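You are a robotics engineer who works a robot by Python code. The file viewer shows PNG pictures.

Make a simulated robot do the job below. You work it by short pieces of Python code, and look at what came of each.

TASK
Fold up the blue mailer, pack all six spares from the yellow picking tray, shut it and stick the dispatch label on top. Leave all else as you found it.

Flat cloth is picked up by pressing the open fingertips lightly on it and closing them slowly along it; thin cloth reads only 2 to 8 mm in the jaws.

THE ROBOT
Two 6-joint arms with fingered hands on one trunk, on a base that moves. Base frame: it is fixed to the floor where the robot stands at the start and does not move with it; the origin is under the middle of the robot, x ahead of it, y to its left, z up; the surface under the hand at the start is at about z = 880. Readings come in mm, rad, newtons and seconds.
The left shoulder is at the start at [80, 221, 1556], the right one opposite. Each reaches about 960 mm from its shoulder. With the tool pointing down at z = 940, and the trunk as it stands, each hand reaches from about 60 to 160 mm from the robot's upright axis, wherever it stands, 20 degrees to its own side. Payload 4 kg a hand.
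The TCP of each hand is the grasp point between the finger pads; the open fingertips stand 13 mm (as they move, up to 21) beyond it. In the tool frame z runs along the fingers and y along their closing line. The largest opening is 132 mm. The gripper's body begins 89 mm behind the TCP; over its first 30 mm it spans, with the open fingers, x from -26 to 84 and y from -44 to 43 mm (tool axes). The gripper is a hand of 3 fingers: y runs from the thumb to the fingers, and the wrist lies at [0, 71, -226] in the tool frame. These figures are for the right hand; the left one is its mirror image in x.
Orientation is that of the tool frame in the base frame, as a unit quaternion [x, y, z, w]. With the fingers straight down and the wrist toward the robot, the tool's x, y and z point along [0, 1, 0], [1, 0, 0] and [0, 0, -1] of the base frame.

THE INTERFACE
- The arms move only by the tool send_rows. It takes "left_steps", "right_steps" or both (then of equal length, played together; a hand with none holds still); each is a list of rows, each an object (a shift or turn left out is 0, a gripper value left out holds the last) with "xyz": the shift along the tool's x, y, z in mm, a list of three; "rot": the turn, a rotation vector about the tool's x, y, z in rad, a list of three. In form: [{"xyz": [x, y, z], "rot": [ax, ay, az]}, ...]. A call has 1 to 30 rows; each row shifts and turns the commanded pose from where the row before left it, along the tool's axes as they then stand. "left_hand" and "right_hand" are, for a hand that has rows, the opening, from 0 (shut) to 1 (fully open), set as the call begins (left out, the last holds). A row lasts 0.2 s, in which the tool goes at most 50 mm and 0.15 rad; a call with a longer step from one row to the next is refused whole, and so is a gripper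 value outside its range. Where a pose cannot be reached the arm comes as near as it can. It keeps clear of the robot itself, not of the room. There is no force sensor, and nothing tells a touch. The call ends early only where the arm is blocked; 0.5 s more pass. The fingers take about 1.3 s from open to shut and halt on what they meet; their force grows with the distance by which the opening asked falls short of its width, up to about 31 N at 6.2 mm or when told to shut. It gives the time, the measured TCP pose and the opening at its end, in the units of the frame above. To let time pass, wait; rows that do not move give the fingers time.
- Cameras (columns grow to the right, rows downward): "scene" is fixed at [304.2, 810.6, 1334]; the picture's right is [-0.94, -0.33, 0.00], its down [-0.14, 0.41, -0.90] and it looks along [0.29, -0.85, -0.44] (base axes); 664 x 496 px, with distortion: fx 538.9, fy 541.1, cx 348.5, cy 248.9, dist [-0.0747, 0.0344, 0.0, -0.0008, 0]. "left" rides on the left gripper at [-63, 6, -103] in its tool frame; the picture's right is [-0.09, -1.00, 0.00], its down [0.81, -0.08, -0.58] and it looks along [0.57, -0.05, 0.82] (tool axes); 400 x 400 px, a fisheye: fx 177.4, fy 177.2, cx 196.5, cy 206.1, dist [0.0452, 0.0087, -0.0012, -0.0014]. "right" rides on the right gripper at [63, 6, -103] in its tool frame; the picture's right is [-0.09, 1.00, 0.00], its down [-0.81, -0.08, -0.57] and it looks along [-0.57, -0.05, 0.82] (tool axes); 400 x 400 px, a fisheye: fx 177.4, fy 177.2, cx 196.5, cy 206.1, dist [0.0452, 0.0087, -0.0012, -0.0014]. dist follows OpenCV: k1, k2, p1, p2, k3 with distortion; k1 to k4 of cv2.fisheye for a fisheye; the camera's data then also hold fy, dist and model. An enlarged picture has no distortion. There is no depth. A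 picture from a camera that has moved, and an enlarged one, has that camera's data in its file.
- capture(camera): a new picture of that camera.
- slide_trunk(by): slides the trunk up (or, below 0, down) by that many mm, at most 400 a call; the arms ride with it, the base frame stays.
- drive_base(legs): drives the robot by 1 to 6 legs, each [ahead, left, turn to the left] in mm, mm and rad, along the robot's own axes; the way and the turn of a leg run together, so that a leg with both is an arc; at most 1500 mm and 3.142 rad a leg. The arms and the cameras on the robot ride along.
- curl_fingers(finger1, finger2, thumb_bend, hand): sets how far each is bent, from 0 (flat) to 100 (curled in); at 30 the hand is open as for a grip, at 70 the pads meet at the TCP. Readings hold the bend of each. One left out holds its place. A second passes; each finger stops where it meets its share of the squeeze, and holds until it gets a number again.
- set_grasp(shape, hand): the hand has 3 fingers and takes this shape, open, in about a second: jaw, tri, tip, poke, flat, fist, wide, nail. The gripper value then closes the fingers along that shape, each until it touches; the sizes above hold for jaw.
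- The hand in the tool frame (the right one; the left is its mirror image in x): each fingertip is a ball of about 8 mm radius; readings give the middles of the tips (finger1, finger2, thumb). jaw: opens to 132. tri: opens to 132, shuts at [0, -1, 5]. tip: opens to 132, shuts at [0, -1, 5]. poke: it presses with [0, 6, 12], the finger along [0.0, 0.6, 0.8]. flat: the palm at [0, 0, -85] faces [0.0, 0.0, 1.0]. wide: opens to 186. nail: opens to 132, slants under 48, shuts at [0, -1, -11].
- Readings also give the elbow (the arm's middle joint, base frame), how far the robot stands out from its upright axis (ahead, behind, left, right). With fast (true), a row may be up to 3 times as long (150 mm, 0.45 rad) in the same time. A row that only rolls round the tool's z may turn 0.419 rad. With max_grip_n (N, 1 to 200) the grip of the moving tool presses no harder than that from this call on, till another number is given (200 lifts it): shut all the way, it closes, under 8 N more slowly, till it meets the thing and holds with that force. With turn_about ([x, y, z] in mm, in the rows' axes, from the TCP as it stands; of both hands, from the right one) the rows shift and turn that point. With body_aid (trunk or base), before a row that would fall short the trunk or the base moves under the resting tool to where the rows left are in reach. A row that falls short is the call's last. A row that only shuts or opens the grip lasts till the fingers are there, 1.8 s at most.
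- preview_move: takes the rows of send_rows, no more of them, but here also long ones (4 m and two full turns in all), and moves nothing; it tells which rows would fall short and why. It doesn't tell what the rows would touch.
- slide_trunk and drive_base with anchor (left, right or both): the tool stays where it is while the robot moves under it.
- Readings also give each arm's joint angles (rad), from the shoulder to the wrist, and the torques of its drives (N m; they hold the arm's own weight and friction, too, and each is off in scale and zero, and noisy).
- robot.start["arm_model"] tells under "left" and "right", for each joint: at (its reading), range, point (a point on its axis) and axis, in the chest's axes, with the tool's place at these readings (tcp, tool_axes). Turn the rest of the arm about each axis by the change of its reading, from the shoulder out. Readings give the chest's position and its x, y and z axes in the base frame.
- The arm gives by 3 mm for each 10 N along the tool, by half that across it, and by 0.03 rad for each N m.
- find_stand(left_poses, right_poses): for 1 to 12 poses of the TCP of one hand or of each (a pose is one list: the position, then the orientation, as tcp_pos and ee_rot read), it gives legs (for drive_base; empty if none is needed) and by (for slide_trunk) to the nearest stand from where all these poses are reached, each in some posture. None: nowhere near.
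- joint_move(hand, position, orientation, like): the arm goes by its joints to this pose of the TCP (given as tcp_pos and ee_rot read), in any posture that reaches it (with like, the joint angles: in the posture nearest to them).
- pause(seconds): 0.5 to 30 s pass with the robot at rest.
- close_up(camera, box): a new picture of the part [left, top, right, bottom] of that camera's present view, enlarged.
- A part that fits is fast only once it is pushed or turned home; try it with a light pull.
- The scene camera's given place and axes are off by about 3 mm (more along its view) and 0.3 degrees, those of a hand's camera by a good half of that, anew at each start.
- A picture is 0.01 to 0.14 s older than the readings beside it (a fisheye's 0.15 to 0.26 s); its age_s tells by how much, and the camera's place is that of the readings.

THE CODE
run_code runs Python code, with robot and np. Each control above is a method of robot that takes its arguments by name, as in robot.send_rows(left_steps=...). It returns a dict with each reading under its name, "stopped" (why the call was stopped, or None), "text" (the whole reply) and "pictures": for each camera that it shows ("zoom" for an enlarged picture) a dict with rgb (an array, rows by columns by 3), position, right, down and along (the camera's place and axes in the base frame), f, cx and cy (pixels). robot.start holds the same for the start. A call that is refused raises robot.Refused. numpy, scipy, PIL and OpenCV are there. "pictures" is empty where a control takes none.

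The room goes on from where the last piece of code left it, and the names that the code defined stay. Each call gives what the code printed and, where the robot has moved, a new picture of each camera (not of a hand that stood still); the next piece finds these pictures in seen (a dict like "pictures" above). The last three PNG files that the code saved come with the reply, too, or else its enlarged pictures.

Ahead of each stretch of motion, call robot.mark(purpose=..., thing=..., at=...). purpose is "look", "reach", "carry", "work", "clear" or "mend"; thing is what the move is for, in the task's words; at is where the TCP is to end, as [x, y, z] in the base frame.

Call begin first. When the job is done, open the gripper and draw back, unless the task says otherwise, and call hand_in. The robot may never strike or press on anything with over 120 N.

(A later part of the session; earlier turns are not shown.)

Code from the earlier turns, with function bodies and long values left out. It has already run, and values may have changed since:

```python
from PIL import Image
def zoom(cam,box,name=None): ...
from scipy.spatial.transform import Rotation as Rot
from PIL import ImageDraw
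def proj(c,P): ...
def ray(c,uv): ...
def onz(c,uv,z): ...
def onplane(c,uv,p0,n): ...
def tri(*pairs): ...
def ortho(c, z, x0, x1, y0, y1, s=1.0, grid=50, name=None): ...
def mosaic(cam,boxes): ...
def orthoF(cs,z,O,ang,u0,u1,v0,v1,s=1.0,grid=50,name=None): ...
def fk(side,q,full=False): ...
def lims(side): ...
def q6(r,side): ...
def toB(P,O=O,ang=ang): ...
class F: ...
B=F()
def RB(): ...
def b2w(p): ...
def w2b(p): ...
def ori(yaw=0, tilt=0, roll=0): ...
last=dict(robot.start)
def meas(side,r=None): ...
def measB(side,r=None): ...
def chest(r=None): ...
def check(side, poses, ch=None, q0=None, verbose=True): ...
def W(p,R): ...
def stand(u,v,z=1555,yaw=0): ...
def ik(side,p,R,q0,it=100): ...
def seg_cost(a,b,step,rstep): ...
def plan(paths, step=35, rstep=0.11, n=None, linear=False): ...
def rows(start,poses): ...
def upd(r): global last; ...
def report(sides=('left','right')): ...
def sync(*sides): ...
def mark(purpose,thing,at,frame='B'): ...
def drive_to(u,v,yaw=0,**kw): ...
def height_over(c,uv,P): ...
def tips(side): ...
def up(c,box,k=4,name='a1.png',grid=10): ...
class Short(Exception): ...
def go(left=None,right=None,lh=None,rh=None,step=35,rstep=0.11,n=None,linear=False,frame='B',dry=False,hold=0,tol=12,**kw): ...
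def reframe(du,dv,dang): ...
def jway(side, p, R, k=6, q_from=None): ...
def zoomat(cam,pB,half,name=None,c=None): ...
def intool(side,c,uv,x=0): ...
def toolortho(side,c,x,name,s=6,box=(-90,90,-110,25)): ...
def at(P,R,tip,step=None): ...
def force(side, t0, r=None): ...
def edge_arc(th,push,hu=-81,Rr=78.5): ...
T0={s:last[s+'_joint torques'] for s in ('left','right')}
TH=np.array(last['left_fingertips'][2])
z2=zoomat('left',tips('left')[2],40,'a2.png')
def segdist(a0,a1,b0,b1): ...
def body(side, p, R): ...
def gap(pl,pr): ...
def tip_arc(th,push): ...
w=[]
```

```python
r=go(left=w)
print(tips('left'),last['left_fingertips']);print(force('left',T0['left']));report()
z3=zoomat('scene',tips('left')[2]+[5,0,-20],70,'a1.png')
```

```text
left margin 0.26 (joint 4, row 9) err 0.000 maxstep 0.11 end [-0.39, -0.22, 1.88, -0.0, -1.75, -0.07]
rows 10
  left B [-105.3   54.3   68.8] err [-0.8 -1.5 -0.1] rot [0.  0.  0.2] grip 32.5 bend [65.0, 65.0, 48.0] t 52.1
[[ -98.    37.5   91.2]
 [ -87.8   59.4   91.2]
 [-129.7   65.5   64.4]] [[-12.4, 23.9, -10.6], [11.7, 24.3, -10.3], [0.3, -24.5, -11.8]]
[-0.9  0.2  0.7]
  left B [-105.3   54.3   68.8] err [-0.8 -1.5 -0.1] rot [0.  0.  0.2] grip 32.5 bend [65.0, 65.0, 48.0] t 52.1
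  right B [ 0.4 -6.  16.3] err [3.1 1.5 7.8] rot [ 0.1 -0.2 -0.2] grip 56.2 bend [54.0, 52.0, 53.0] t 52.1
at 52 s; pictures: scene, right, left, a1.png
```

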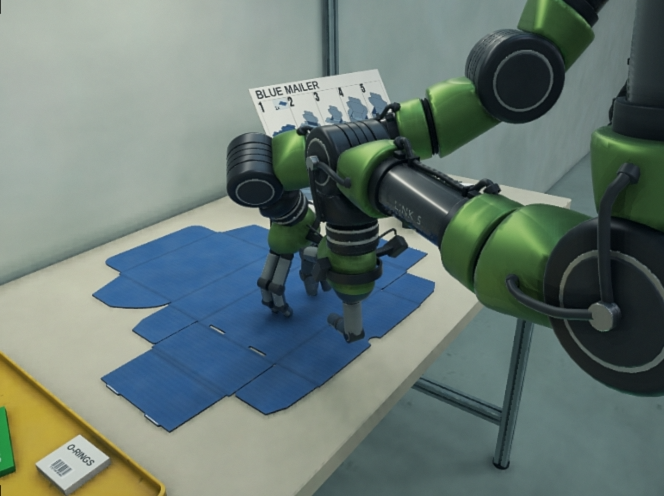

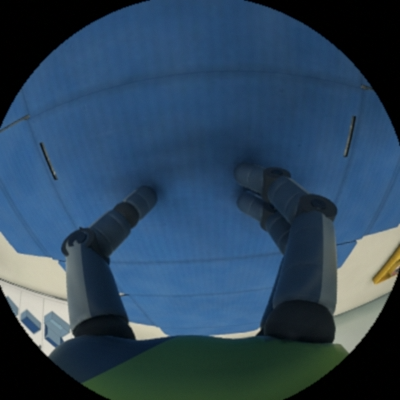

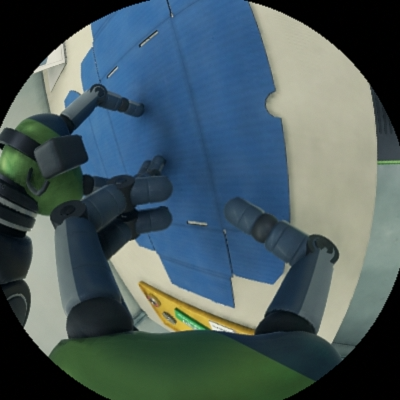

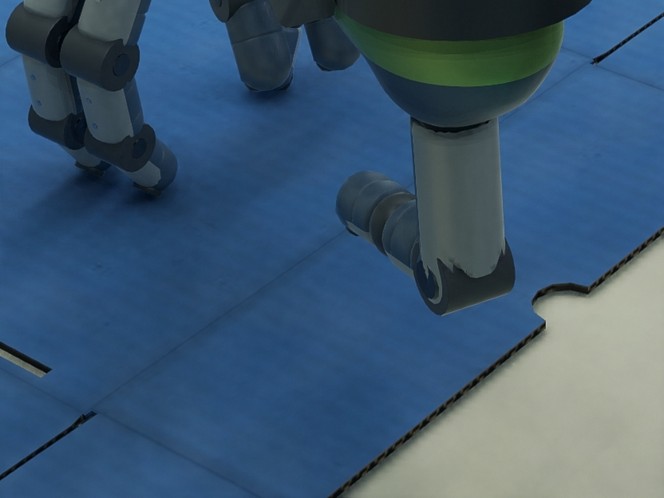

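```python
def mir(P,su=1,sv=1): return [(a*su,b*sv) for a,b in P]
EAR=[(84,123),(84,197),(88,201),(141,201),(154,177),(158,123)]
WING=[(162,115),(165,133),(175,150),(190,164),(208,176),(227,186),(287,186),(310,115)]
def rect(a,b,c,d): return [(a,c),(b,c),(b,d),(a,d)]
# name: polygon, parent, hinge point, hinge axis (folding up is positive)
PAN={'base':(rect(-81,81,-126,126),None,None,None),
 'front':(rect(-160,-81,-123,123),'base',(-81,0),(0,1)),
 'back':(rect(81,160,-123,123),'base',(81,0),(0,-1)),
 'lid':(rect(160,317,-115,115),'back',(160,0),(0,-1)),
 'flap':([(317,110),(370,110),(383,104),(389,90),(389,-90),(383,-104),(370,-110),(317,-110)],'lid',(317,0),(0,-1))}
for t,s in (('L',1),('R',-1)):
    PAN['fe'+t]=(mir(EAR,-1,s),'front',(0,123*s),(s,0))
    PAN['be'+t]=(mir(EAR,1,s),'back',(0,123*s),(s,0))
    PAN['w'+t]=(mir(WING,1,s),'lid',(0,115*s),(s,0))
    PAN['o'+t]=(mir(rect(-83,83,126,206),1,s),'base',(0,126*s),(s,0))
    PAN['s'+t]=(mir(rect(-79,79,206,213),1,s),'o'+t,(0,206*s),(s,0))
    PAN['i'+t]=(mir([(-78,213),(78,213),(75,290),(-75,290)],1,s),'s'+t,(0,213*s),(s,0))
def panels(A):
    T={}
    for k,(poly,par,hp,ax) in PAN.items():
        if par is None:
            R=Rot.from_rotvec(np.radians(A.get('base',0))*np.array([0,-1,0])).as_matrix();h=np.array([A.get('pivot',-40),0,0]);T[k]=(R,h-R@h+A.get('shift',np.zeros(3)));continue
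        Rp,tp=T[par];h=np.array([*hp,2.]);R=Rot.from_rotvec(np.radians(A.get(k,0))*np.array([*ax,0.])).as_matrix()
        T[k]=(Rp@R,Rp@(h-R@h)+tp)
    return T
def ppt(A,k,u,v,h=2.):
    R,t=panels(A)[k];return R@np.array([u,v,h])+t
def overlay(c,A,name,k=2,only=None,h=3.3):
    I=Image.fromarray(c['rgb']).resize((c['rgb'].shape[1]*k,c['rgb'].shape[0]*k),Image.BICUBIC);d=ImageDraw.Draw(I)
    for n,(R,t) in panels(A).items():
        if only and n not in only: continue
        P=np.array([(*p,h) for p in PAN[n][0]])@R.T+t
        P=np.vstack([np.linspace(P[i],P[(i+1)%len(P)],10) for i in range(len(P))])
        uv=(proj(c,b2w(P))+0.5)*k-0.5
        for a,b in zip(uv[:-1],uv[1:]):
            if np.abs(a).max()<4000 and np.abs(b).max()<4000: d.line([tuple(a),tuple(b)],fill=(255,255,0))
    I.save(name)
def digit(tip,thumb):
    x,y,z=tip;s=-1 if thumb else 1
    base=np.array([33. if thumb else 30.,-88]);t=np.array([s*y,z]);Ls=(46,30,25) if thumb else (48,33,23);kap=0 if thumb else 0.8
    d=np.linalg.norm(t-base);lo,hi=0,2.2
    def ch(b):
        a=np.cumsum([0,-b,-kap*b]);return np.cumsum([[L*np.sin(q),L*np.cos(q)] for L,q in zip(Ls,a)],0)
    for i in range(25):
        b=(lo+hi)/2
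        if np.linalg.norm(ch(b)[-1])>d: lo=b
        else: hi=b
    C=ch(b);r=np.arctan2(*(t-base))-np.arctan2(*C[-1]);C=C@np.array([[np.cos(r),-np.sin(r)],[np.sin(r),np.cos(r)]])
    J=np.vstack([base,base+C]);J[-1]=t
    return np.c_[np.full(4,x),s*J[:,0],J[:,1]]
def jawtips(o): y=8.3+66*o;return [[12,y,5],[-12,y,5],[0,-y-0.5,4]]
def balls(side,ft):
    out=[]
    for n,tip,th in zip(('f1','f2','th'),ft,(0,0,1)):
        J=digit(tip,th)
        for i,(r0,r1) in enumerate(((11,11),(10.5,9.5),(9,8))):
            for t in np.linspace(0,1,6): out.append((n+str(i),J[i]+(J[i+1]-J[i])*t,r0+(r1-r0)*t))
    sx=1 if side=='right' else -1
    out+=[('palm',np.array([0,0,-125.]),44),('palm',np.array([0,22,-105.]),26),('palm',np.array([0,-22,-105.]),26),('cam',np.array([sx*68,6,-110.]),18),('cam',np.array([sx*50,6,-125.]),14)]
    for t in np.linspace(0,1,4): out.append(('flange',np.array([0,15,-158.])*(1-t)+np.array([0,71,-226.])*t,38+14*t))
    return [o[0] for o in out],np.array([o[1] for o in out]),np.array([o[2] for o in out])
def polydist(Q,poly):
    P=np.array(poly,float);a=P;b=np.roll(P,-1,0);e=b-a
    t=np.clip(((Q[:,None,:2]-a)*e).sum(-1)/(e*e).sum(-1),0,1)
    d=np.linalg.norm(Q[:,None,:2]-(a+t[...,None]*e),axis=2).min(1)
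    cr=e[:,0]*(Q[:,None,1]-a[:,1])-e[:,1]*(Q[:,None,0]-a[:,0])
    d[(cr>=0).all(1)|(cr<=0).all(1)]=0
    return np.hypot(d,np.maximum(np.abs(Q[:,2]-2)-1.5,0))
def clear(side,p,R,ft,A,edge=-1e4,lim=12,skip=()):
    N,C,r=balls(side,ft);C=p+C@R.T;res={}
    D={k:polydist((C-t)@Rp,PAN[k][0])-r for k,(Rp,t) in panels(A).items() if k not in skip}
    D['table']=np.hypot(np.maximum(edge-C[:,0],0),np.maximum(C[:,2]-0.5,0))-r
    for k,d in D.items():
        for n,x in zip(N,d):
            if x<lim: res[(n,k)]=min(res.get((n,k),99),round(float(x)))
    return ' '.join('%s-%s:%d'%(a,b,x) for (a,b),x in sorted(res.items(),key=lambda i:i[1])[:6])
print(digit([0,-24,-12.8],1),digit([12,24,-10.4],0))
cL=seen['left'];cR=seen['right'];cS=seen['scene']
orthoF([cL],883,B.O[:2],B.ang,-250,120,-160,300,2.5,grid=20,name='a1.png')
orthoF([cR],883.5,B.O[:2],B.ang,-150,200,-220,220,2.5,grid=20,name='a2.png')
```

```text
[[  0.  -33.  -88. ]
 [  0.  -62.2 -52.4]
 [  0.  -41.3 -30.8]
 [  0.  -24.  -12.8]] [[ 12.   30.  -88. ]
 [ 12.   58.1 -49.1]
 [ 12.   45.5 -18.6]
 [ 12.   24.  -10.4]]
at 52 s; pictures: a1.png, a2.png
```

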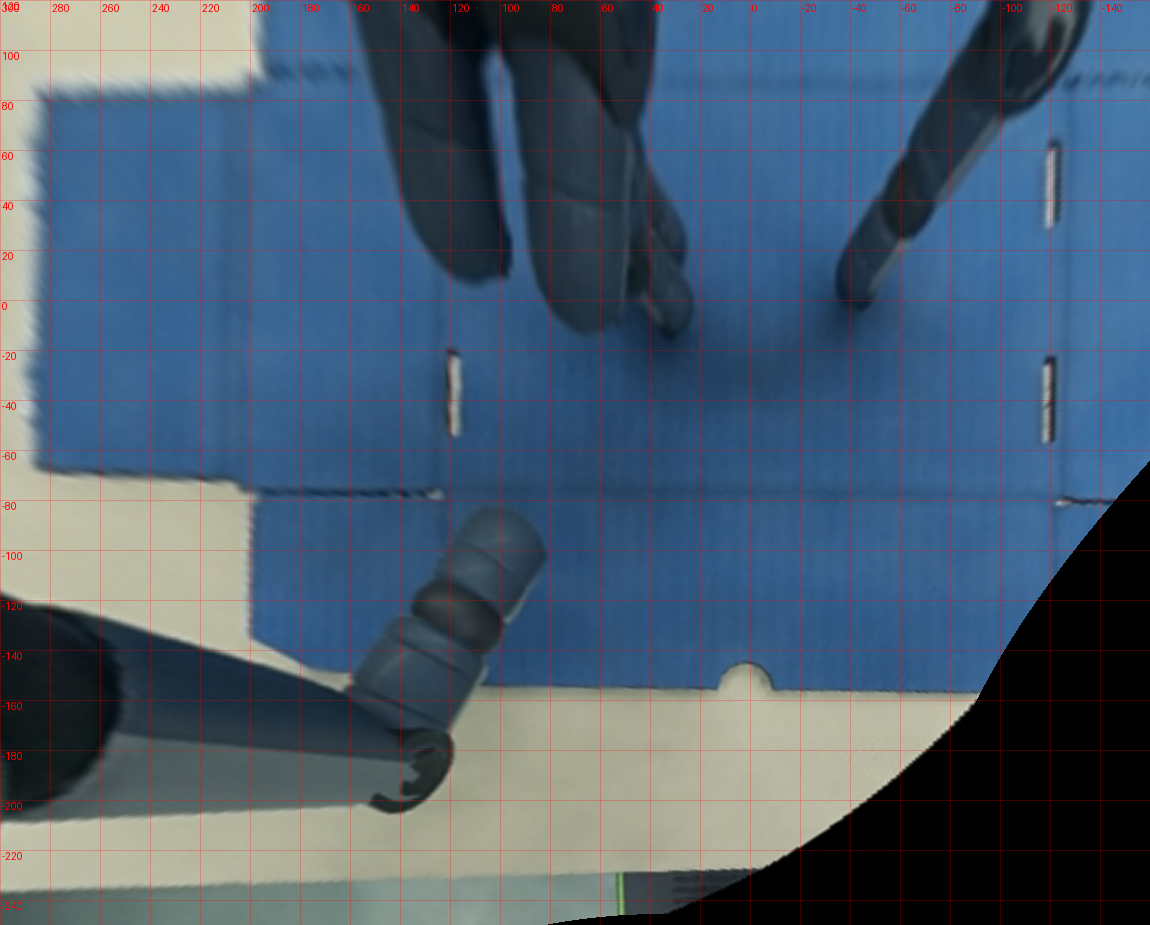

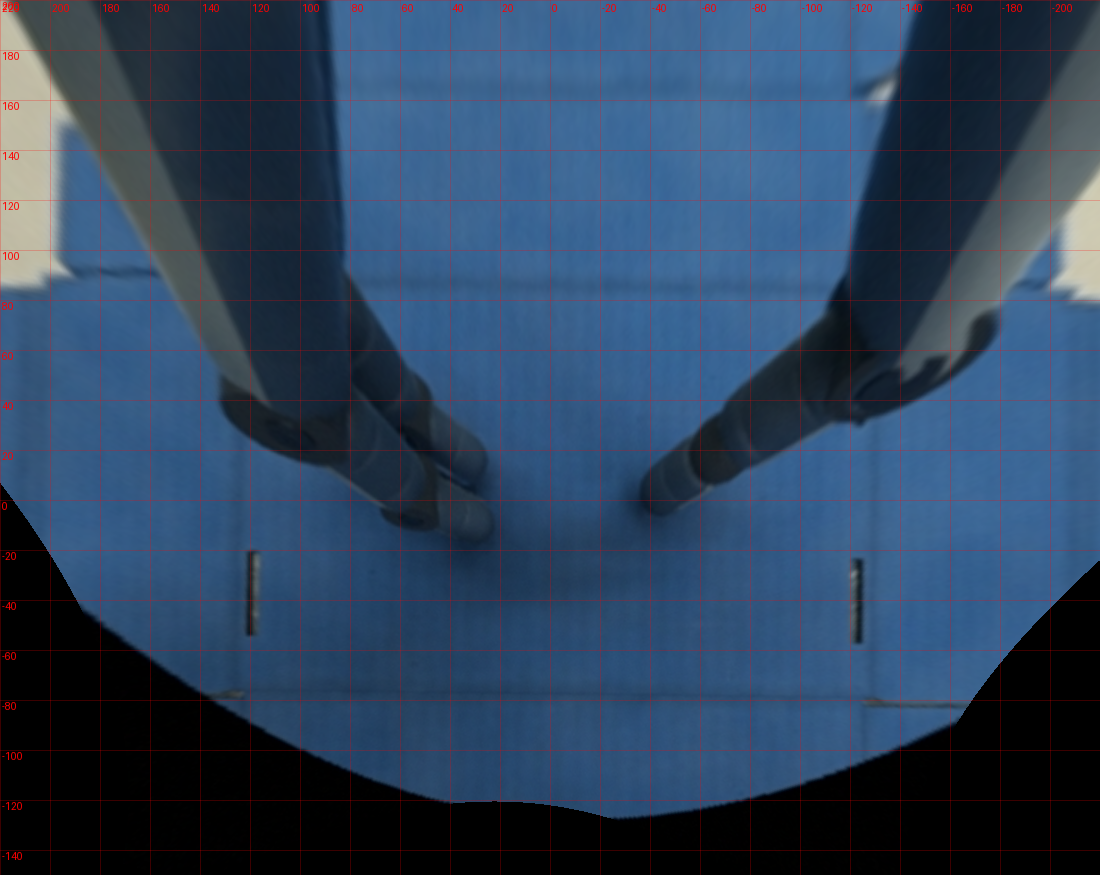

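```python
print(w2b(onz(cL,[[374,60],[372,190],[345,290]],880)))
reframe(3.5,-1.5,-0.7)
B0=(B.O.copy(),B.ang)
# table frame: edge through these points
E=b2w([-232.5,0,0]);TA=np.radians(-16)
Bf=(E+40*np.array([np.cos(TA),np.sin(TA),0]),TA)
def setB(f): B.O=f[0].copy();B.ang=f[1]
setB(Bf);print(w2b(B0[0]),w2b(onz(cL,[[374,60],[372,190],[345,290]],880)),w2b(onz(cS,[[300,492],[570,199]],881)))
def hold_ori(lean,side='right',o=1.0,tilt=0):
    s=1 if side=='right' else -1
    ft=np.array(jawtips(o));d=ft[0]*[s,1,1]-ft[2];d/=np.linalg.norm(d)
    if lean==0: d=np.array([0,1.,0])
    zt=np.array([0,0,1.]);zt-=d*(d@zt);zt/=np.linalg.norm(zt)
    M=np.stack([np.cross(d,zt),d,zt],1)
    return ori(90*s,tilt,-lean*s)@M.T
THo=np.array(jawtips(1)[2])
TH75=np.array(jawtips(.75)[2])
def back_pose(th,rad=60,v=116,yaw=-90,tilt=92,roll=None):
    t=np.radians(th);off=10
    P=[81+rad*np.cos(t)+off*np.sin(t),v,2+rad*np.sin(t)-off*np.cos(t)]
    return at(P,ori(yaw,tilt,15+(th-40)*0.7 if roll is None else roll),TH75)
for us,zc in ((-500,1555),(-470,1555),(-480,1480)):
    ch=stand(us,0,zc);print('stand',us,zc)
    check('right',[W(*at([u,-100,z],hold_ori(40),THo)) for u,z in ((60,11),(130,11),(30,11),(-66,5),(10,11))],ch)
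    check('right',[W(*at([10,-110,11],hold_ori(l),THo)) for l in (40,20,1)],ch)
    check('left',[W([0,300,100],ori(-40,50))]+[W(*at([138,230,34],ori(-90,92,15),TH75))]+[W(*back_pose(t)) for t in (40,60,80,100,115)],ch)
    check('left',[W(*at(p,R,TH75)) for p,R in (([-135,80,-12],ori(-20,70)),([-135,80,30],ori(-30,70)),([-60,80,60],ori(-40,70)))],ch)
for t in (40,60,80,100,115):
    print(t,clear('left',*back_pose(t),jawtips(.75),{'back':t},-40),'|',clear('right',*at([10,-110,11],hold_ori(40),THo),jawtips(1),{'back':t},-40,lim=40,skip=('base',)))
print(clear('left',*back_pose(40),jawtips(.75),{'base':18,'back':-4},-40))
print(clear('right',*at([-66,-100,3.5],hold_ori(40),THo),jawtips(1),{'base':18},-40))
```

```text
[[-236.1  -22.2    0. ]
 [-227.2   75.6    0. ]
 [-223.2  193.2    0. ]]
[192.3 -10.5   0. ] [[-47.9 -23.3   0. ]
 [-35.8  74.2   0. ]
 [-27.9 191.5   0. ]] [[ -46.6  255.2    1. ]
 [ -44.1 -767.     1. ]]
stand -500 1555
right margin 0.36 (joint 4, row 3) err 0.000 maxstep 0.38 end [-0.74, 0.07, 1.28, -0.89, -1.53, -0.37]
right margin 0.23 (joint 4, row 2) err 0.000 maxstep 0.35 end [-0.53, 0.38, 1.0, -0.57, -1.78, -0.96]
left margin -0.33 (joint 5, row 6) err 0.226 maxstep 1.50 end [0.33, 0.23, 0.79, 1.51, -1.2, -3.33]
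left margin 0.55 (joint 1, row 1) err 0.000 maxstep 0.53 end [-0.14, -0.4, 1.92, 0.31, -1.09, -0.65]
stand -470 1555
right margin 0.31 (joint 4, row 3) err 0.000 maxstep 0.32 end [-0.8, 0.01, 1.36, -0.88, -1.58, -0.35]
right margin 0.18 (joint 4, row 2) err 0.000 maxstep 0.36 end [-0.56, 0.3, 1.13, -0.56, -1.83, -0.96]
left margin -0.29 (joint 5, row 6) err 0.185 maxstep 1.57 end [0.36, 0.13, 0.92, 1.48, -1.23, -3.29]
left margin 0.49 (joint 1, row 1) err 0.000 maxstep 0.60 end [-0.16, -0.48, 1.97, 0.3, -1.05, -0.63]
stand -480 1480
right margin 0.18 (joint 4, row 3) err 0.000 maxstep 0.28 end [-0.78, -0.01, 1.6, -0.89, -1.71, -0.53]
right margin -0.00 (joint 4, row 2) err 0.000 maxstep 0.33 end [-0.55, 0.29, 1.36, -0.61, -2.01, -1.1]
left margin -0.01 (joint 5, row 6) err 0.000 maxstep 1.62 end [0.35, 0.04, 1.29, 1.39, -1.25, -3.01]
left margin 0.36 (joint 2, row 1) err 0.000 maxstep 0.50 end [-0.15, -0.47, 2.18, 0.28, -1.27, -0.57]
40 th0-beL:-10 th2-back:0 th1-beL:1 th2-beL:1 palm-beL:8 th1-back:11 | f12-table:2 th2-table:2 th2-oR:10 f11-table:18 f22-table:18 th1-table:19
60 th0-beL:-9 th2-back:0 th1-beL:1 th2-beL:1 palm-beL:8 th1-back:11 | f12-table:2 th2-table:2 th2-oR:10 f11-table:18 f22-table:18 th1-table:19
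80 th0-beL:-8 th2-back:0 th1-beL:0 th2-beL:1 palm-beL:9 th1-back:11 | f12-table:2 th2-table:2 th2-oR:10 f11-table:18 f22-table:18 th1-table:19
100 th0-beL:-7 th2-back:0 th1-beL:0 th2-beL:1 palm-beL:10 th1-back:11 | f12-table:2 th2-table:2 th2-oR:10 f11-table:18 f22-table:18 th1-table:19
115 th0-beL:-7 cam-iL:-1 th1-beL:0 th2-back:1 th2-beL:1 cam-table:2 | f12-table:2 th2-table:2 th2-oR:10 f11-table:18 f22-table:18 th1-table:19
th0-beL:-9 palm-beL:1 th2-back:11 th1-beL:11 th2-beL:11
f12-base:0 th2-base:0 f22-base:9 f12-front:11 th2-front:11 f22-table:12
at 52 s; pictures: none, as the robot has not moved
```

```python
def minclear(side,p,R,ft,A,edge=-40,ignore=()):
    N,C,r=balls(side,ft) if not isinstance(ft,tuple) else ft
    C=p+C@R.T;m=np.array([n not in ignore for n in N]);C=C[m];r=r[m]
    d=min((polydist((C-t)@Rp,PAN[k][0])-r).min() for k,(Rp,t) in panels(A).items())
    return min(d,(np.hypot(np.maximum(edge-C[:,0],0),np.maximum(C[:,2]-0.5,0))-r).min())
def margin(side,p,R,ch,q0):
    cp,C=ch;pw,Rw=W(p,R);q,e=ik(side,C.T@(pw-cp),C.T@Rw,q0,40);L=lims(side).copy();L[2,0]=0.35
    return (np.minimum(q-L[:,0],L[:,1]-q).min() if e<2e-3 else -1),q
import itertools
O8=jawtips(.85);TH85=np.array(O8[2]);BL=balls('left',O8)
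q0=np.array([0.3,0.4,1.0,0.9,-1.2,-2.3])
for us,zc in ((-470,1555),(-480,1500)):
  ch=stand(us,0,zc);print(us,zc)
  for th in (38,70,95,115):
    t=np.radians(th);P=[81+60*np.cos(t)+10*np.sin(t),128,2+60*np.sin(t)-10*np.cos(t)]
    res=[]
    for yw,tl,rl in itertools.product((-60,-70,-80,-90),(80,90,100),(0,15,30,45,60)):
        p,R=at(P,ori(yw,tl,rl),TH85)
        c=minclear('left',p,R,BL,{'back':th},ignore=('th2',))
        if c<-6: continue
        m,q=margin('left',p,R,ch,q0)
        res.append((round(m,2),round(c),yw,tl,rl,np.round(q,1).tolist()))
    res.sort(reverse=True);print(th);[print('   ',x) for x in res[:4]]
```

```text
-470 1555
38
    (-1, -5, -90, 100, 0, [0.3, 0.7, 0.2, 1.0, -1.3, -2.3])
    (-1, -6, -90, 100, 45, [0.3, 0.6, 0.2, 1.3, -1.2, -3.2])
    (-1, -6, -90, 100, 30, [0.3, 0.7, 0.2, 1.2, -1.2, -2.9])
    (-1, -6, -90, 100, 15, [0.3, 0.7, 0.2, 1.1, -1.3, -2.6])
70
    (np.float64(1.03), -5, -60, 80, 30, [0.1, -0.1, 1.5, 0.7, -0.8, -1.7])
    (np.float64(0.97), -4, -60, 80, 45, [0.1, -0.2, 1.5, 0.8, -0.5, -2.0])
    (np.float64(0.26), -4, -60, 80, 60, [0.0, -0.2, 1.4, 1.4, -0.3, -2.7])
    (np.float64(0.22), -5, -90, 90, 0, [0.3, 0.5, 0.6, 0.8, -1.5, -2.1])
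95
    (np.float64(0.9), -5, -60, 80, 45, [0.1, -0.3, 1.6, 0.8, -0.5, -2.0])
    (np.float64(0.58), -6, -90, 90, 30, [0.3, 0.2, 1.1, 1.0, -1.3, -2.4])
    (np.float64(0.45), -4, -90, 90, 0, [0.3, 0.4, 0.8, 0.8, -1.6, -2.0])
    (np.float64(0.43), -4, -90, 80, 0, [0.2, 0.3, 1.1, 0.7, -1.6, -1.9])
115
    (np.float64(0.72), -3, -90, 80, 30, [0.3, 0.0, 1.4, 0.9, -1.3, -2.3])
    (np.float64(0.58), -3, -90, 90, 30, [0.3, 0.1, 1.1, 1.0, -1.4, -2.4])
    (np.float64(0.55), 0, -90, 80, 15, [0.3, 0.1, 1.3, 0.7, -1.5, -2.0])
    (np.float64(0.52), -2, -90, 90, 15, [0.3, 0.2, 1.1, 0.9, -1.5, -2.2])
-480 1500
38
    (np.float64(0.0), -6, -90, 100, 45, [0.3, 0.6, 0.4, 1.3, -1.3, -3.0])
    (np.float64(-0.09), -6, -90, 100, 30, [0.3, 0.7, 0.3, 1.2, -1.3, -2.8])
    (-1, -5, -90, 100, 0, [0.3, 0.8, 0.2, 1.0, -1.4, -2.3])
    (-1, -6, -90, 100, 15, [0.3, 0.7, 0.2, 1.1, -1.4, -2.5])
70
    (np.float64(0.89), -4, -60, 80, 45, [0.1, -0.2, 1.7, 0.6, -0.6, -1.8])
    (np.float64(0.88), -5, -60, 80, 30, [0.1, -0.1, 1.7, 0.6, -0.9, -1.6])
    (np.float64(0.81), -4, -60, 80, 60, [0.0, -0.2, 1.6, 0.9, -0.3, -2.2])
    (np.float64(0.47), -5, -90, 100, 30, [0.3, 0.4, 0.8, 1.1, -1.5, -2.5])
95
    (np.float64(0.83), -4, -60, 80, 60, [0.0, -0.3, 1.7, 0.9, -0.3, -2.2])
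    (np.float64(0.81), -5, -60, 80, 45, [0.1, -0.3, 1.8, 0.6, -0.6, -1.8])
    (np.float64(0.57), -6, -90, 90, 30, [0.3, 0.2, 1.3, 1.0, -1.4, -2.3])
    (np.float64(0.5), -4, -90, 100, 30, [0.3, 0.3, 1.0, 1.1, -1.5, -2.4])
115
    (np.float64(0.62), -3, -90, 80, 30, [0.3, 0.0, 1.5, 0.8, -1.4, -2.1])
    (np.float64(0.55), -3, -90, 90, 30, [0.3, 0.1, 1.3, 1.0, -1.5, -2.3])
    (np.float64(0.48), -3, -90, 100, 30, [0.4, 0.2, 1.1, 1.1, -1.5, -2.4])
    (np.float64(0.45), -5, -90, 90, 45, [0.4, 0.1, 1.4, 1.1, -1.3, -2.6])
at 52 s; pictures: none, as the robot has not moved
```

```python
sync('left')
pl,Rl=measB('left');pr,Rr=measB('right');print(pl,pr,w2b([*last['robot x, y, heading'][:2],0]))
wl=[(pl+[10,50,25],ori(-35,40)),([170,220,125],ori(-50,55,8)),([225,310,135],ori(-62,70,15))]
wr=[(pr+[0,0,25],Rr),(pr+[5,-8,40],hold_ori(15)),(pr+[15,-20,45],hold_ori(40))]
P=go(left=wl,right=wr,dry=True)
print([gap(a,b)[0] for a,b in zip(P['left'],P['right'])])
```

```text
[85.4 48.9 68.8] [189.  -14.9  16.3] [-331.7  -29.5 -880. ]
left margin 0.28 (joint 4, row 0) err 0.000 maxstep 0.23 end [0.64, 0.17, 1.39, 0.56, -1.42, -1.84]
right margin 0.18 (joint 4, row 2) err 0.000 maxstep 0.10 end [-0.73, 0.13, 1.34, -0.89, -1.59, -0.47]
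rows 10 every row is in reach
left fingertips at the last pose, as now bent (base frame): [[731.0, 447.0, 1037.0], [754.0, 452.0, 1043.0], [750.0, 469.0, 996.0]]
right fingertips at the last pose, as now bent (base frame): [[640.0, 159.0, 932.0], [658.0, 155.0, 948.0], [624.0, 90.0, 937.0]]
[42, 52, 53, 64, 86, 113, 144, 177, 211, 221]
at 52 s; pictures: scene
```

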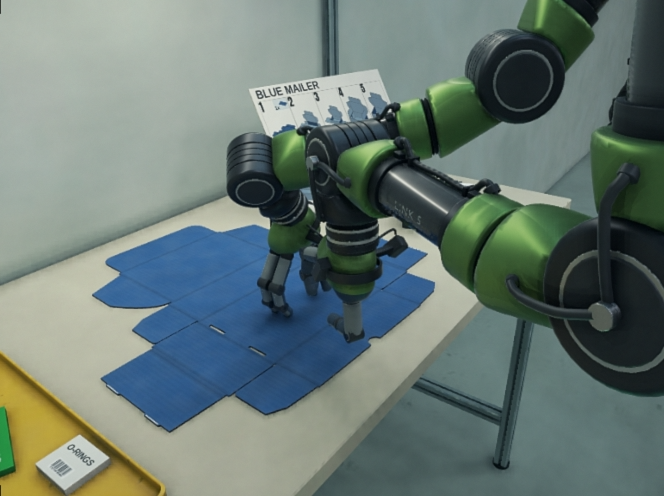

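```python
mark('reach','blue mailer: to draw it to the table edge',[126,-25,15])
r=go(left=wl,right=wr,lh=0.85,rh=1.0)
r=drive_to(-460,-10)
sync();report();print(tips('left'),tips('right'));print(last['left_fingertips'],last['right_fingertips'])
T0={s:last[s+'_joint torques'] for s in ('left','right')}
```

```text
left margin 0.28 (joint 4, row 0) err 0.000 maxstep 0.23 end [0.64, 0.17, 1.39, 0.56, -1.42, -1.84]
right margin 0.18 (joint 4, row 2) err 0.000 maxstep 0.10 end [-0.73, 0.13, 1.34, -0.89, -1.59, -0.47]
rows 10
  left B [224.  308.4 134.8] err [-1.  -1.6 -0.2] rot [-0.1 -0.  -0.2] grip 113.1 bend [36.0, 36.0, 36.0] t 54.9
  right B [203.4 -35.2  61.8] err [-0.5 -0.3  0.5] rot [-0.2  0.  -0.3] grip 131.4 bend [30.0, 30.0, 30.0] t 54.9
robot at [-458.8   -7.8] -0.6730718383069546 None
  left B [ 97.6 324.3 135.2] err [0. 0. 0.] rot [0. 0. 0.] grip 113.1 bend [36.0, 36.0, 36.0] t 57.0
  right B [ 75.4 -18.8  60.1] err [0. 0. 0.] rot [0. 0. 0.] grip 131.4 bend [30.0, 30.0, 30.0] t 57.0
[[ 86.8 287.8 187.7]
 [107.6 298.1 194.6]
 [103.3 348.5  74.9]] [[ 74.9  56.2  51.9]
 [ 93.7  53.7  68.4]
 [ 72.3 -93.4  53.7]]
[[-12.1, 63.4, 6.2], [12.1, 64.3, 6.4], [0.2, -65.1, 3.5]] [[12.3, 74.2, 5.6], [-12.8, 73.9, 5.0], [-0.1, -74.9, 3.3]]
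at 57 s; pictures: scene, right, left
```

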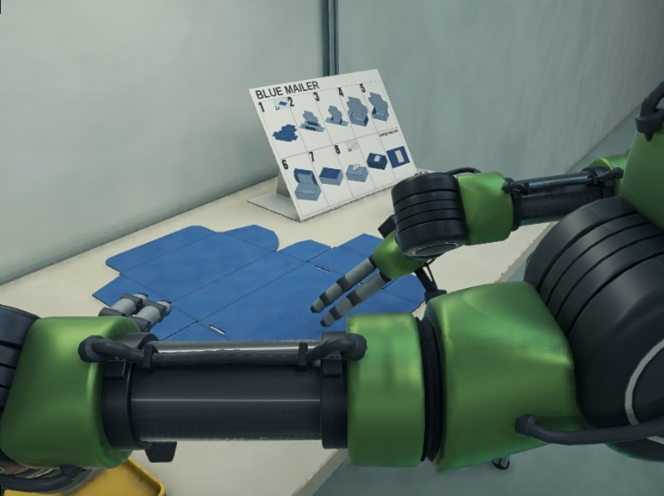

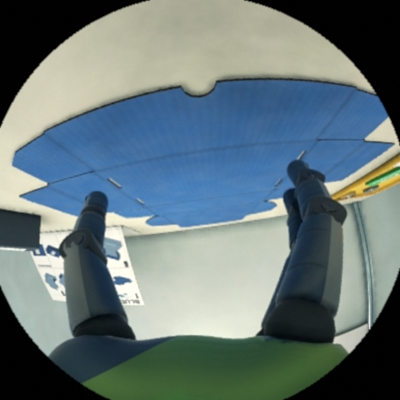

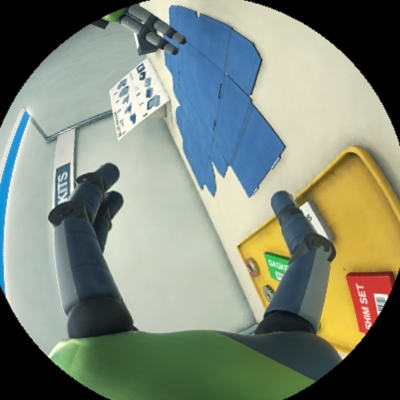

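```python
cL=seen['left'];cR=seen['right']
print(w2b(cR['position']),w2b(cL['position']))
orthoF([cR],883.5,B.O[:2],B.ang,-80,320,-320,320,1.8,grid=20,name='a1.png')
orthoF([cL],883.5,B.O[:2],B.ang,-80,400,-200,600,1.5,grid=20,name='a2.png')
# table edge from the earlier left picture
```

```text
[-38.9  -6.3  98.2] [ -6.5 373.7 156.7]
at 57 s; pictures: a1.png, a2.png
```

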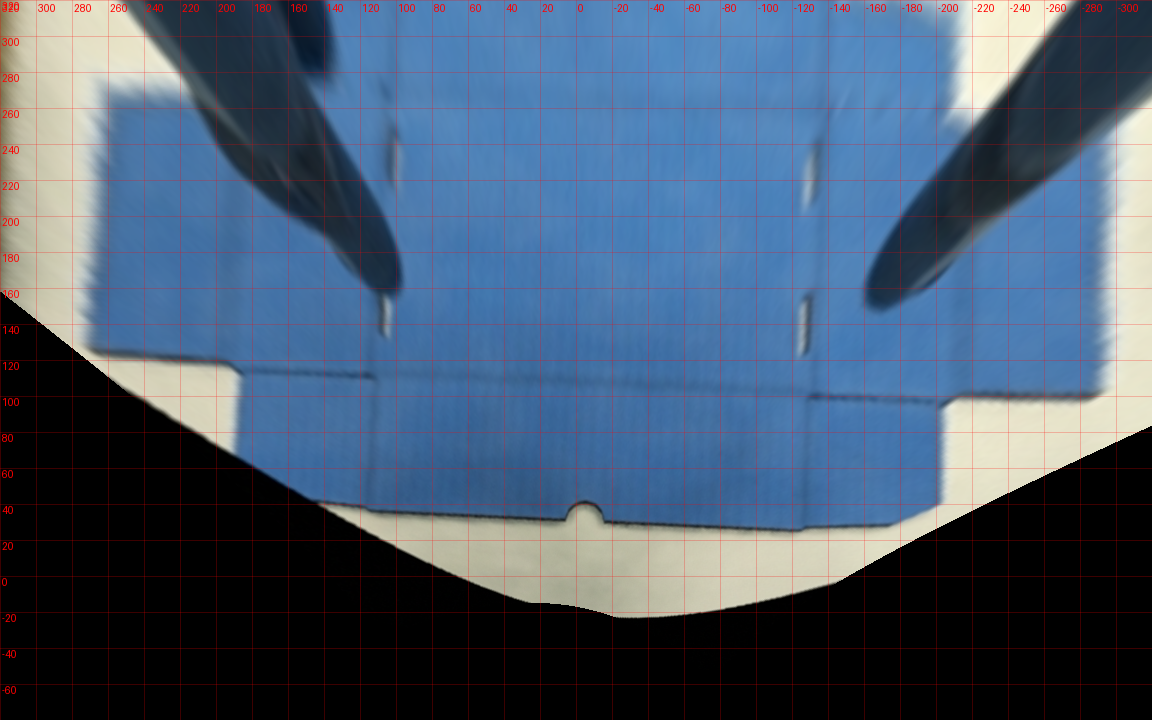

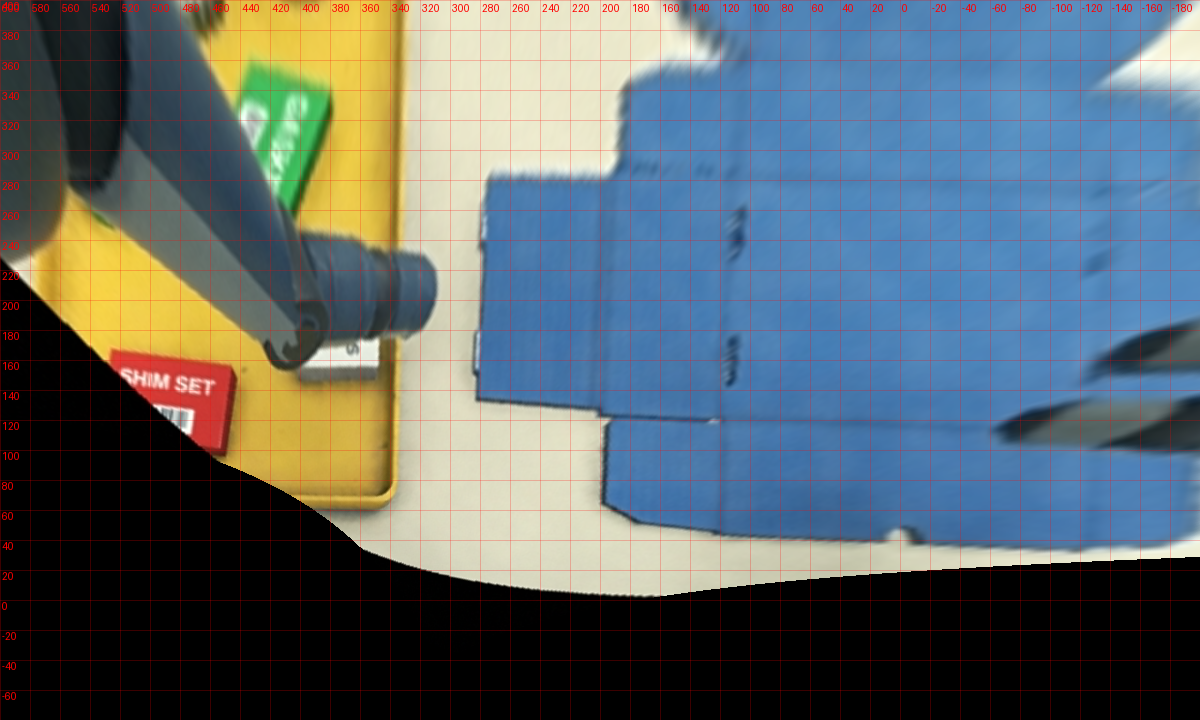

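```python
def rz(a): return Rot.from_euler('z',a,degrees=True).as_matrix()
THr=np.array(last['right_fingertips'][2])
Rh=Rot.from_euler('x',0.6,degrees=True).as_matrix()@hold_ori(40)
Rh0=rz(-2.6)@Rh
r=go(right=[at([112,-105,26],Rh0,THr,25),at([123,-107.5,15],Rh0,THr,12),at([123,-107.5,8.5],Rh0,THr,5)],hold=1)
print(tips('right'),force('right',T0['right']))
```

```text
right margin 0.47 (joint 4, row 0) err 0.000 maxstep 0.09 end [-0.63, 0.28, 1.01, -0.9, -1.43, -0.36]
rows 6
  right B [126.3 -34.8  18.3] err [-2.2 -1.7  2.3] rot [-0.3  0.  -0.3] grip 131.4 bend [30.0, 30.0, 30.0] t 58.4
[[ 128.5   40.2   10.7]
 [ 147.2   36.9   27.2]
 [ 120.8 -110.4   10.4]] [-1.5 -0.1  5. ]
at 58 s; pictures: scene, right
```

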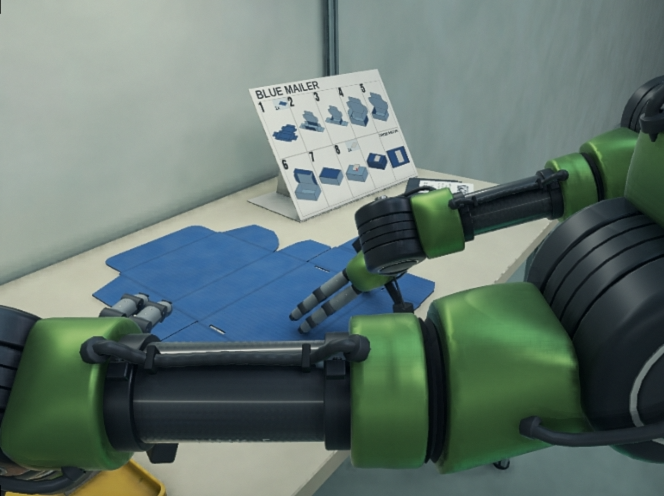

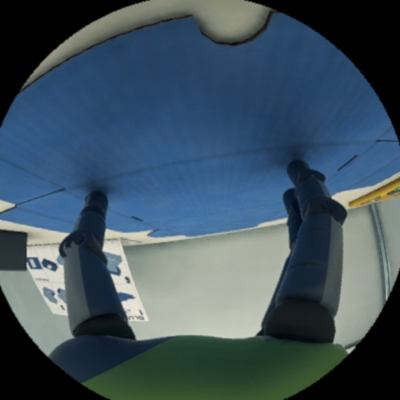

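```python
mark('work','blue mailer: draw it over the table edge',[-62,-25,17])
r=go(right=[at([113,-107,8],Rh0,THr,8),at([-52,-100.5,8],rz(-0.2)@Rh,THr,22),at([-65,-100,8],Rh,THr,10)],hold=1)
print(tips('right'),force('right',T0['right']))
```

```text
right margin 0.29 (joint 4, row 10) err 0.000 maxstep 0.07 end [-1.0, -0.11, 1.48, -0.82, -1.71, -0.21]
rows 12
  right B [-62.6 -26.8  16.9] err [ 0.3 -1.4  1.4] rot [-0.1 -0.1 -0.1] grip 131.3 bend [30.0, 30.0, 30.0] t 61.0
[[ -64.    48.2    9.6]
 [ -45.3   45.7   26.1]
 [ -64.2 -101.5    9.3]] [0.1 1.8 2.7]
at 61 s; pictures: scene, right
```

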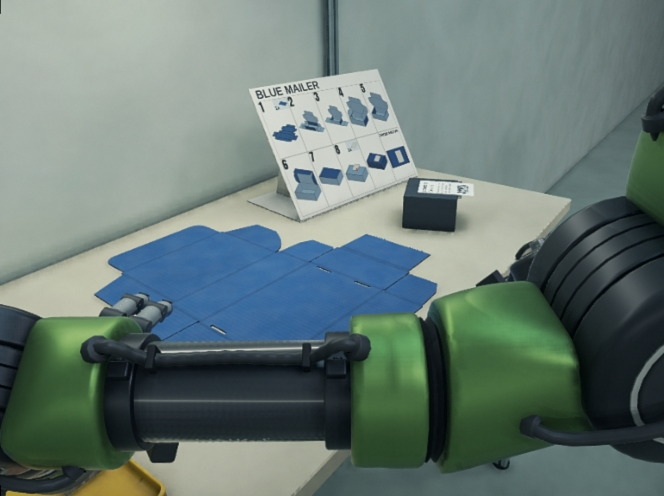

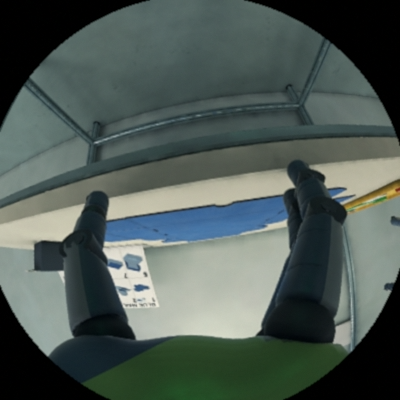

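```python
cR=seen['right'];cS=seen['scene']
print(w2b(cR['position']))
zr=zoom('right',[110,110,310,250],'a3.png')
cL=robot.capture(camera='left')['pictures']['left']
orthoF([cS],883,B.O[:2],B.ang,-80,620,-320,320,1.5,grid=20,name='a1.png')
orthoF([cL],883.5,B.O[:2],B.ang,-80,400,-200,600,1.5,grid=20,name='a2.png')
```

```text
[-176.5  -15.3   53.9]
at 61 s; pictures: a3.png, a1.png, a2.png
```

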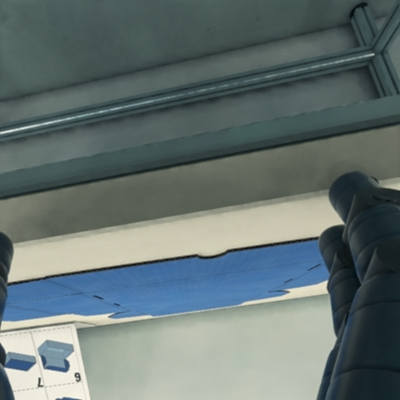

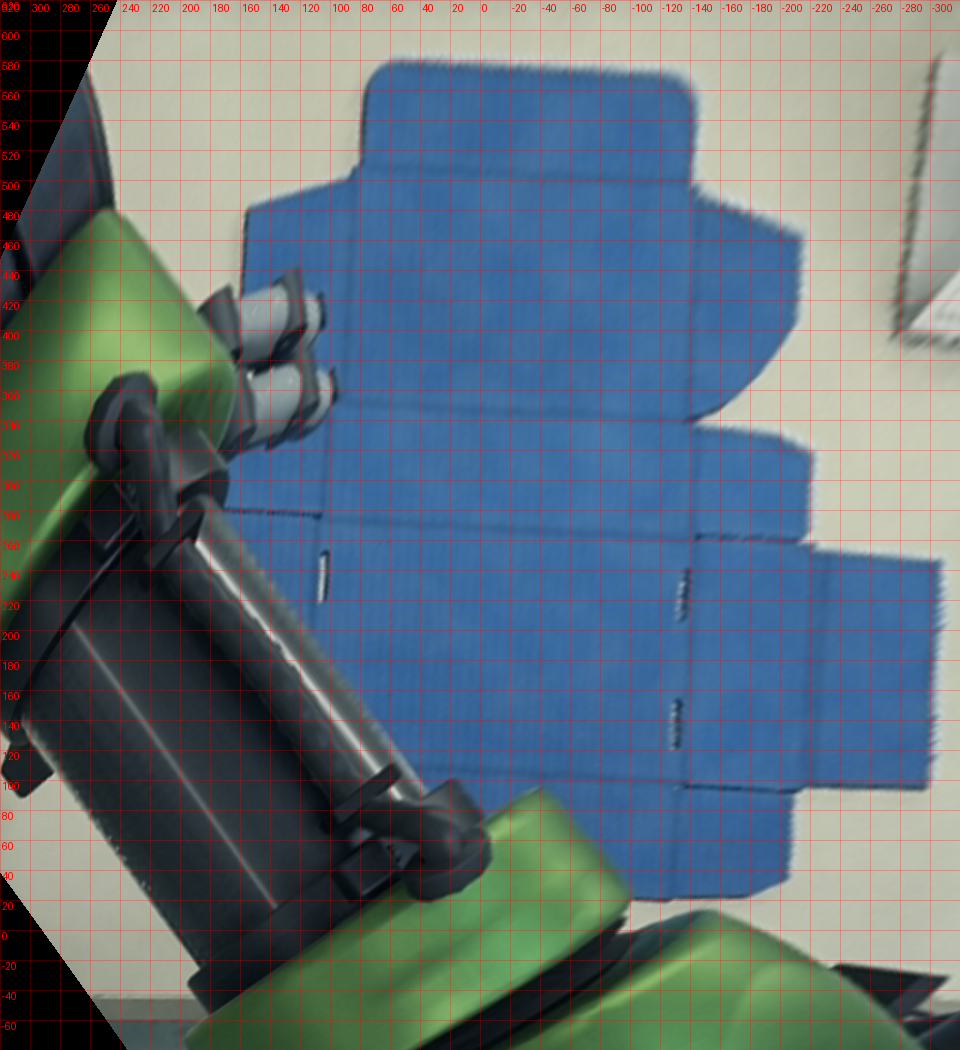

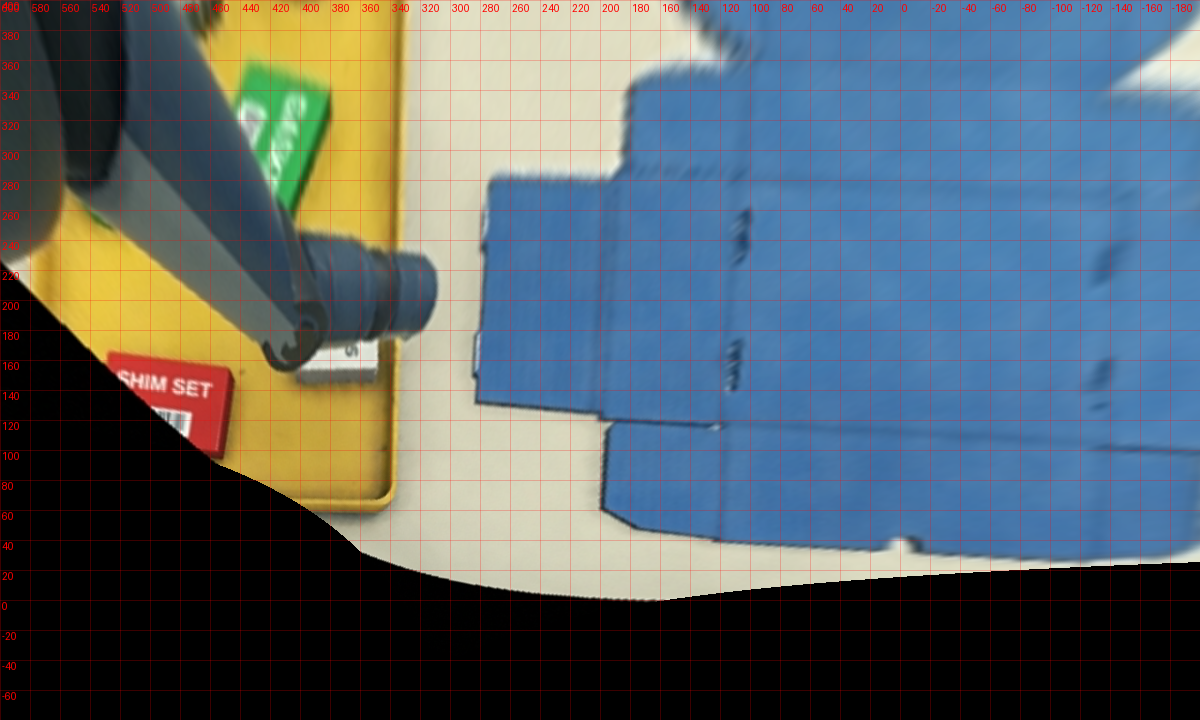

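```python
mark('mend','blue mailer: draw it over the table edge',[125,-35,13])
Rh0=rz(-3.4)@Rh
r=go(right=[at([-40,-101,28],Rh,THr,30),at([95,-107,30],Rh0,THr,35),at([120,-108,17],Rh0,THr,15),at([121,-108,4],Rh0,THr,6)])
print(tips('right'),force('right',T0['right']))
c1=robot.capture(camera='right')['pictures']['right']
r=go(right=[at([111,-107.5,4],Rh0,THr,8),at([70,-106,4],rz(-2.6)@Rh,THr,15)])
print(tips('right'),force('right',T0['right']))
c2=robot.capture(camera='right')['pictures']['right']
Image.fromarray(np.hstack([c1['rgb'],c2['rgb']])).save('a1.png')
```

```text
right margin 0.30 (joint 4, row 0) err 0.000 maxstep 0.09 end [-0.63, 0.29, 0.97, -0.9, -1.42, -0.33]
rows 10
  right B [126.6 -32.2  17.7] err [-0.9  1.5  6.2] rot [-0.7 -0.  -0. ] grip 131.4 bend [30.0, 30.0, 30.0] t 63.4
[[ 129.5   42.7    9.6]
 [ 148.1   39.3   26.1]
 [ 119.7 -107.9   10.5]] [-4.6  1.7 14.8]
right margin 0.51 (joint 4, row 4) err 0.000 maxstep 0.05 end [-0.7, 0.16, 1.16, -0.88, -1.5, -0.34]
rows 5
  right B [ 75.9 -30.8  16.7] err [0.4 0.8 5.2] rot [-0.7 -0.4  0.2] grip 131.5 bend [30.0, 30.0, 30.0] t 64.9
[[  77.5   44.1    8.6]
 [  96.1   41.1   25.3]
 [  71.3 -105.5    9.7]] [ 1.9 -0.6 12.1]
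at 65 s; pictures: scene, right, a1.png
```

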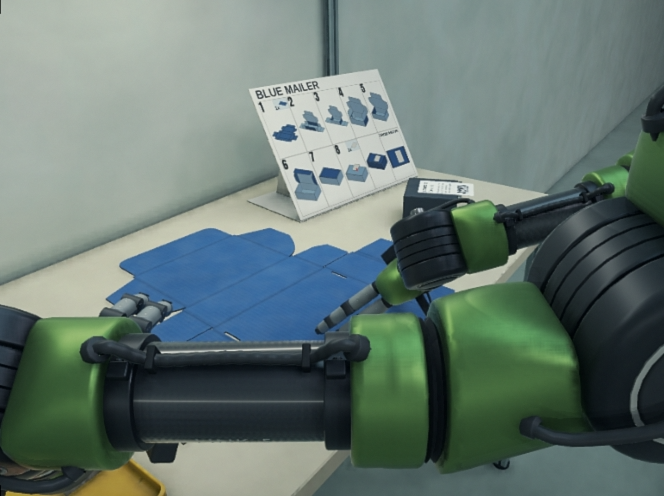

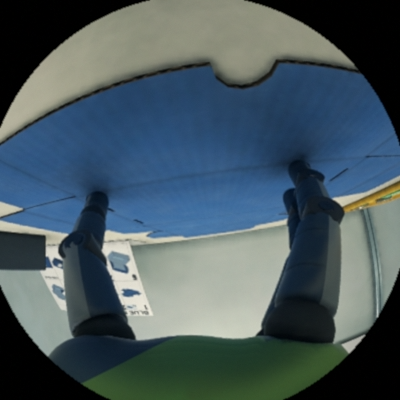

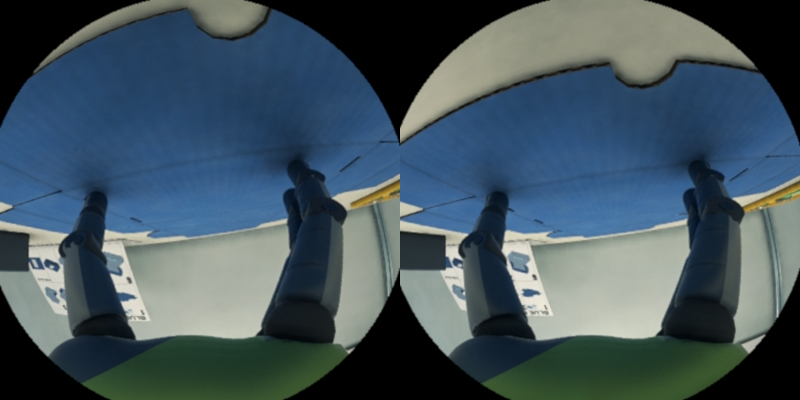

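```python
I1=orthoF([c1],882,B.O[:2],B.ang,-50,260,-200,200,2,grid=20)
I2=orthoF([c2],882,B.O[:2],B.ang,-50,260,-200,200,2,grid=20)
Image.fromarray(np.hstack([np.array(I1),np.array(I2)])).save('a1.png')
cL=robot.capture(camera='left')['pictures']['left']
orthoF([cL],883.5,B.O[:2],B.ang,-80,400,-200,400,1.5,grid=20,name='a2.png')
orthoF([seen['scene']],883,B.O[:2],B.ang,-80,620,-320,320,1.2,grid=20,name='a3.png')
```

```text
at 65 s; pictures: a1.png, a2.png, a3.png
```

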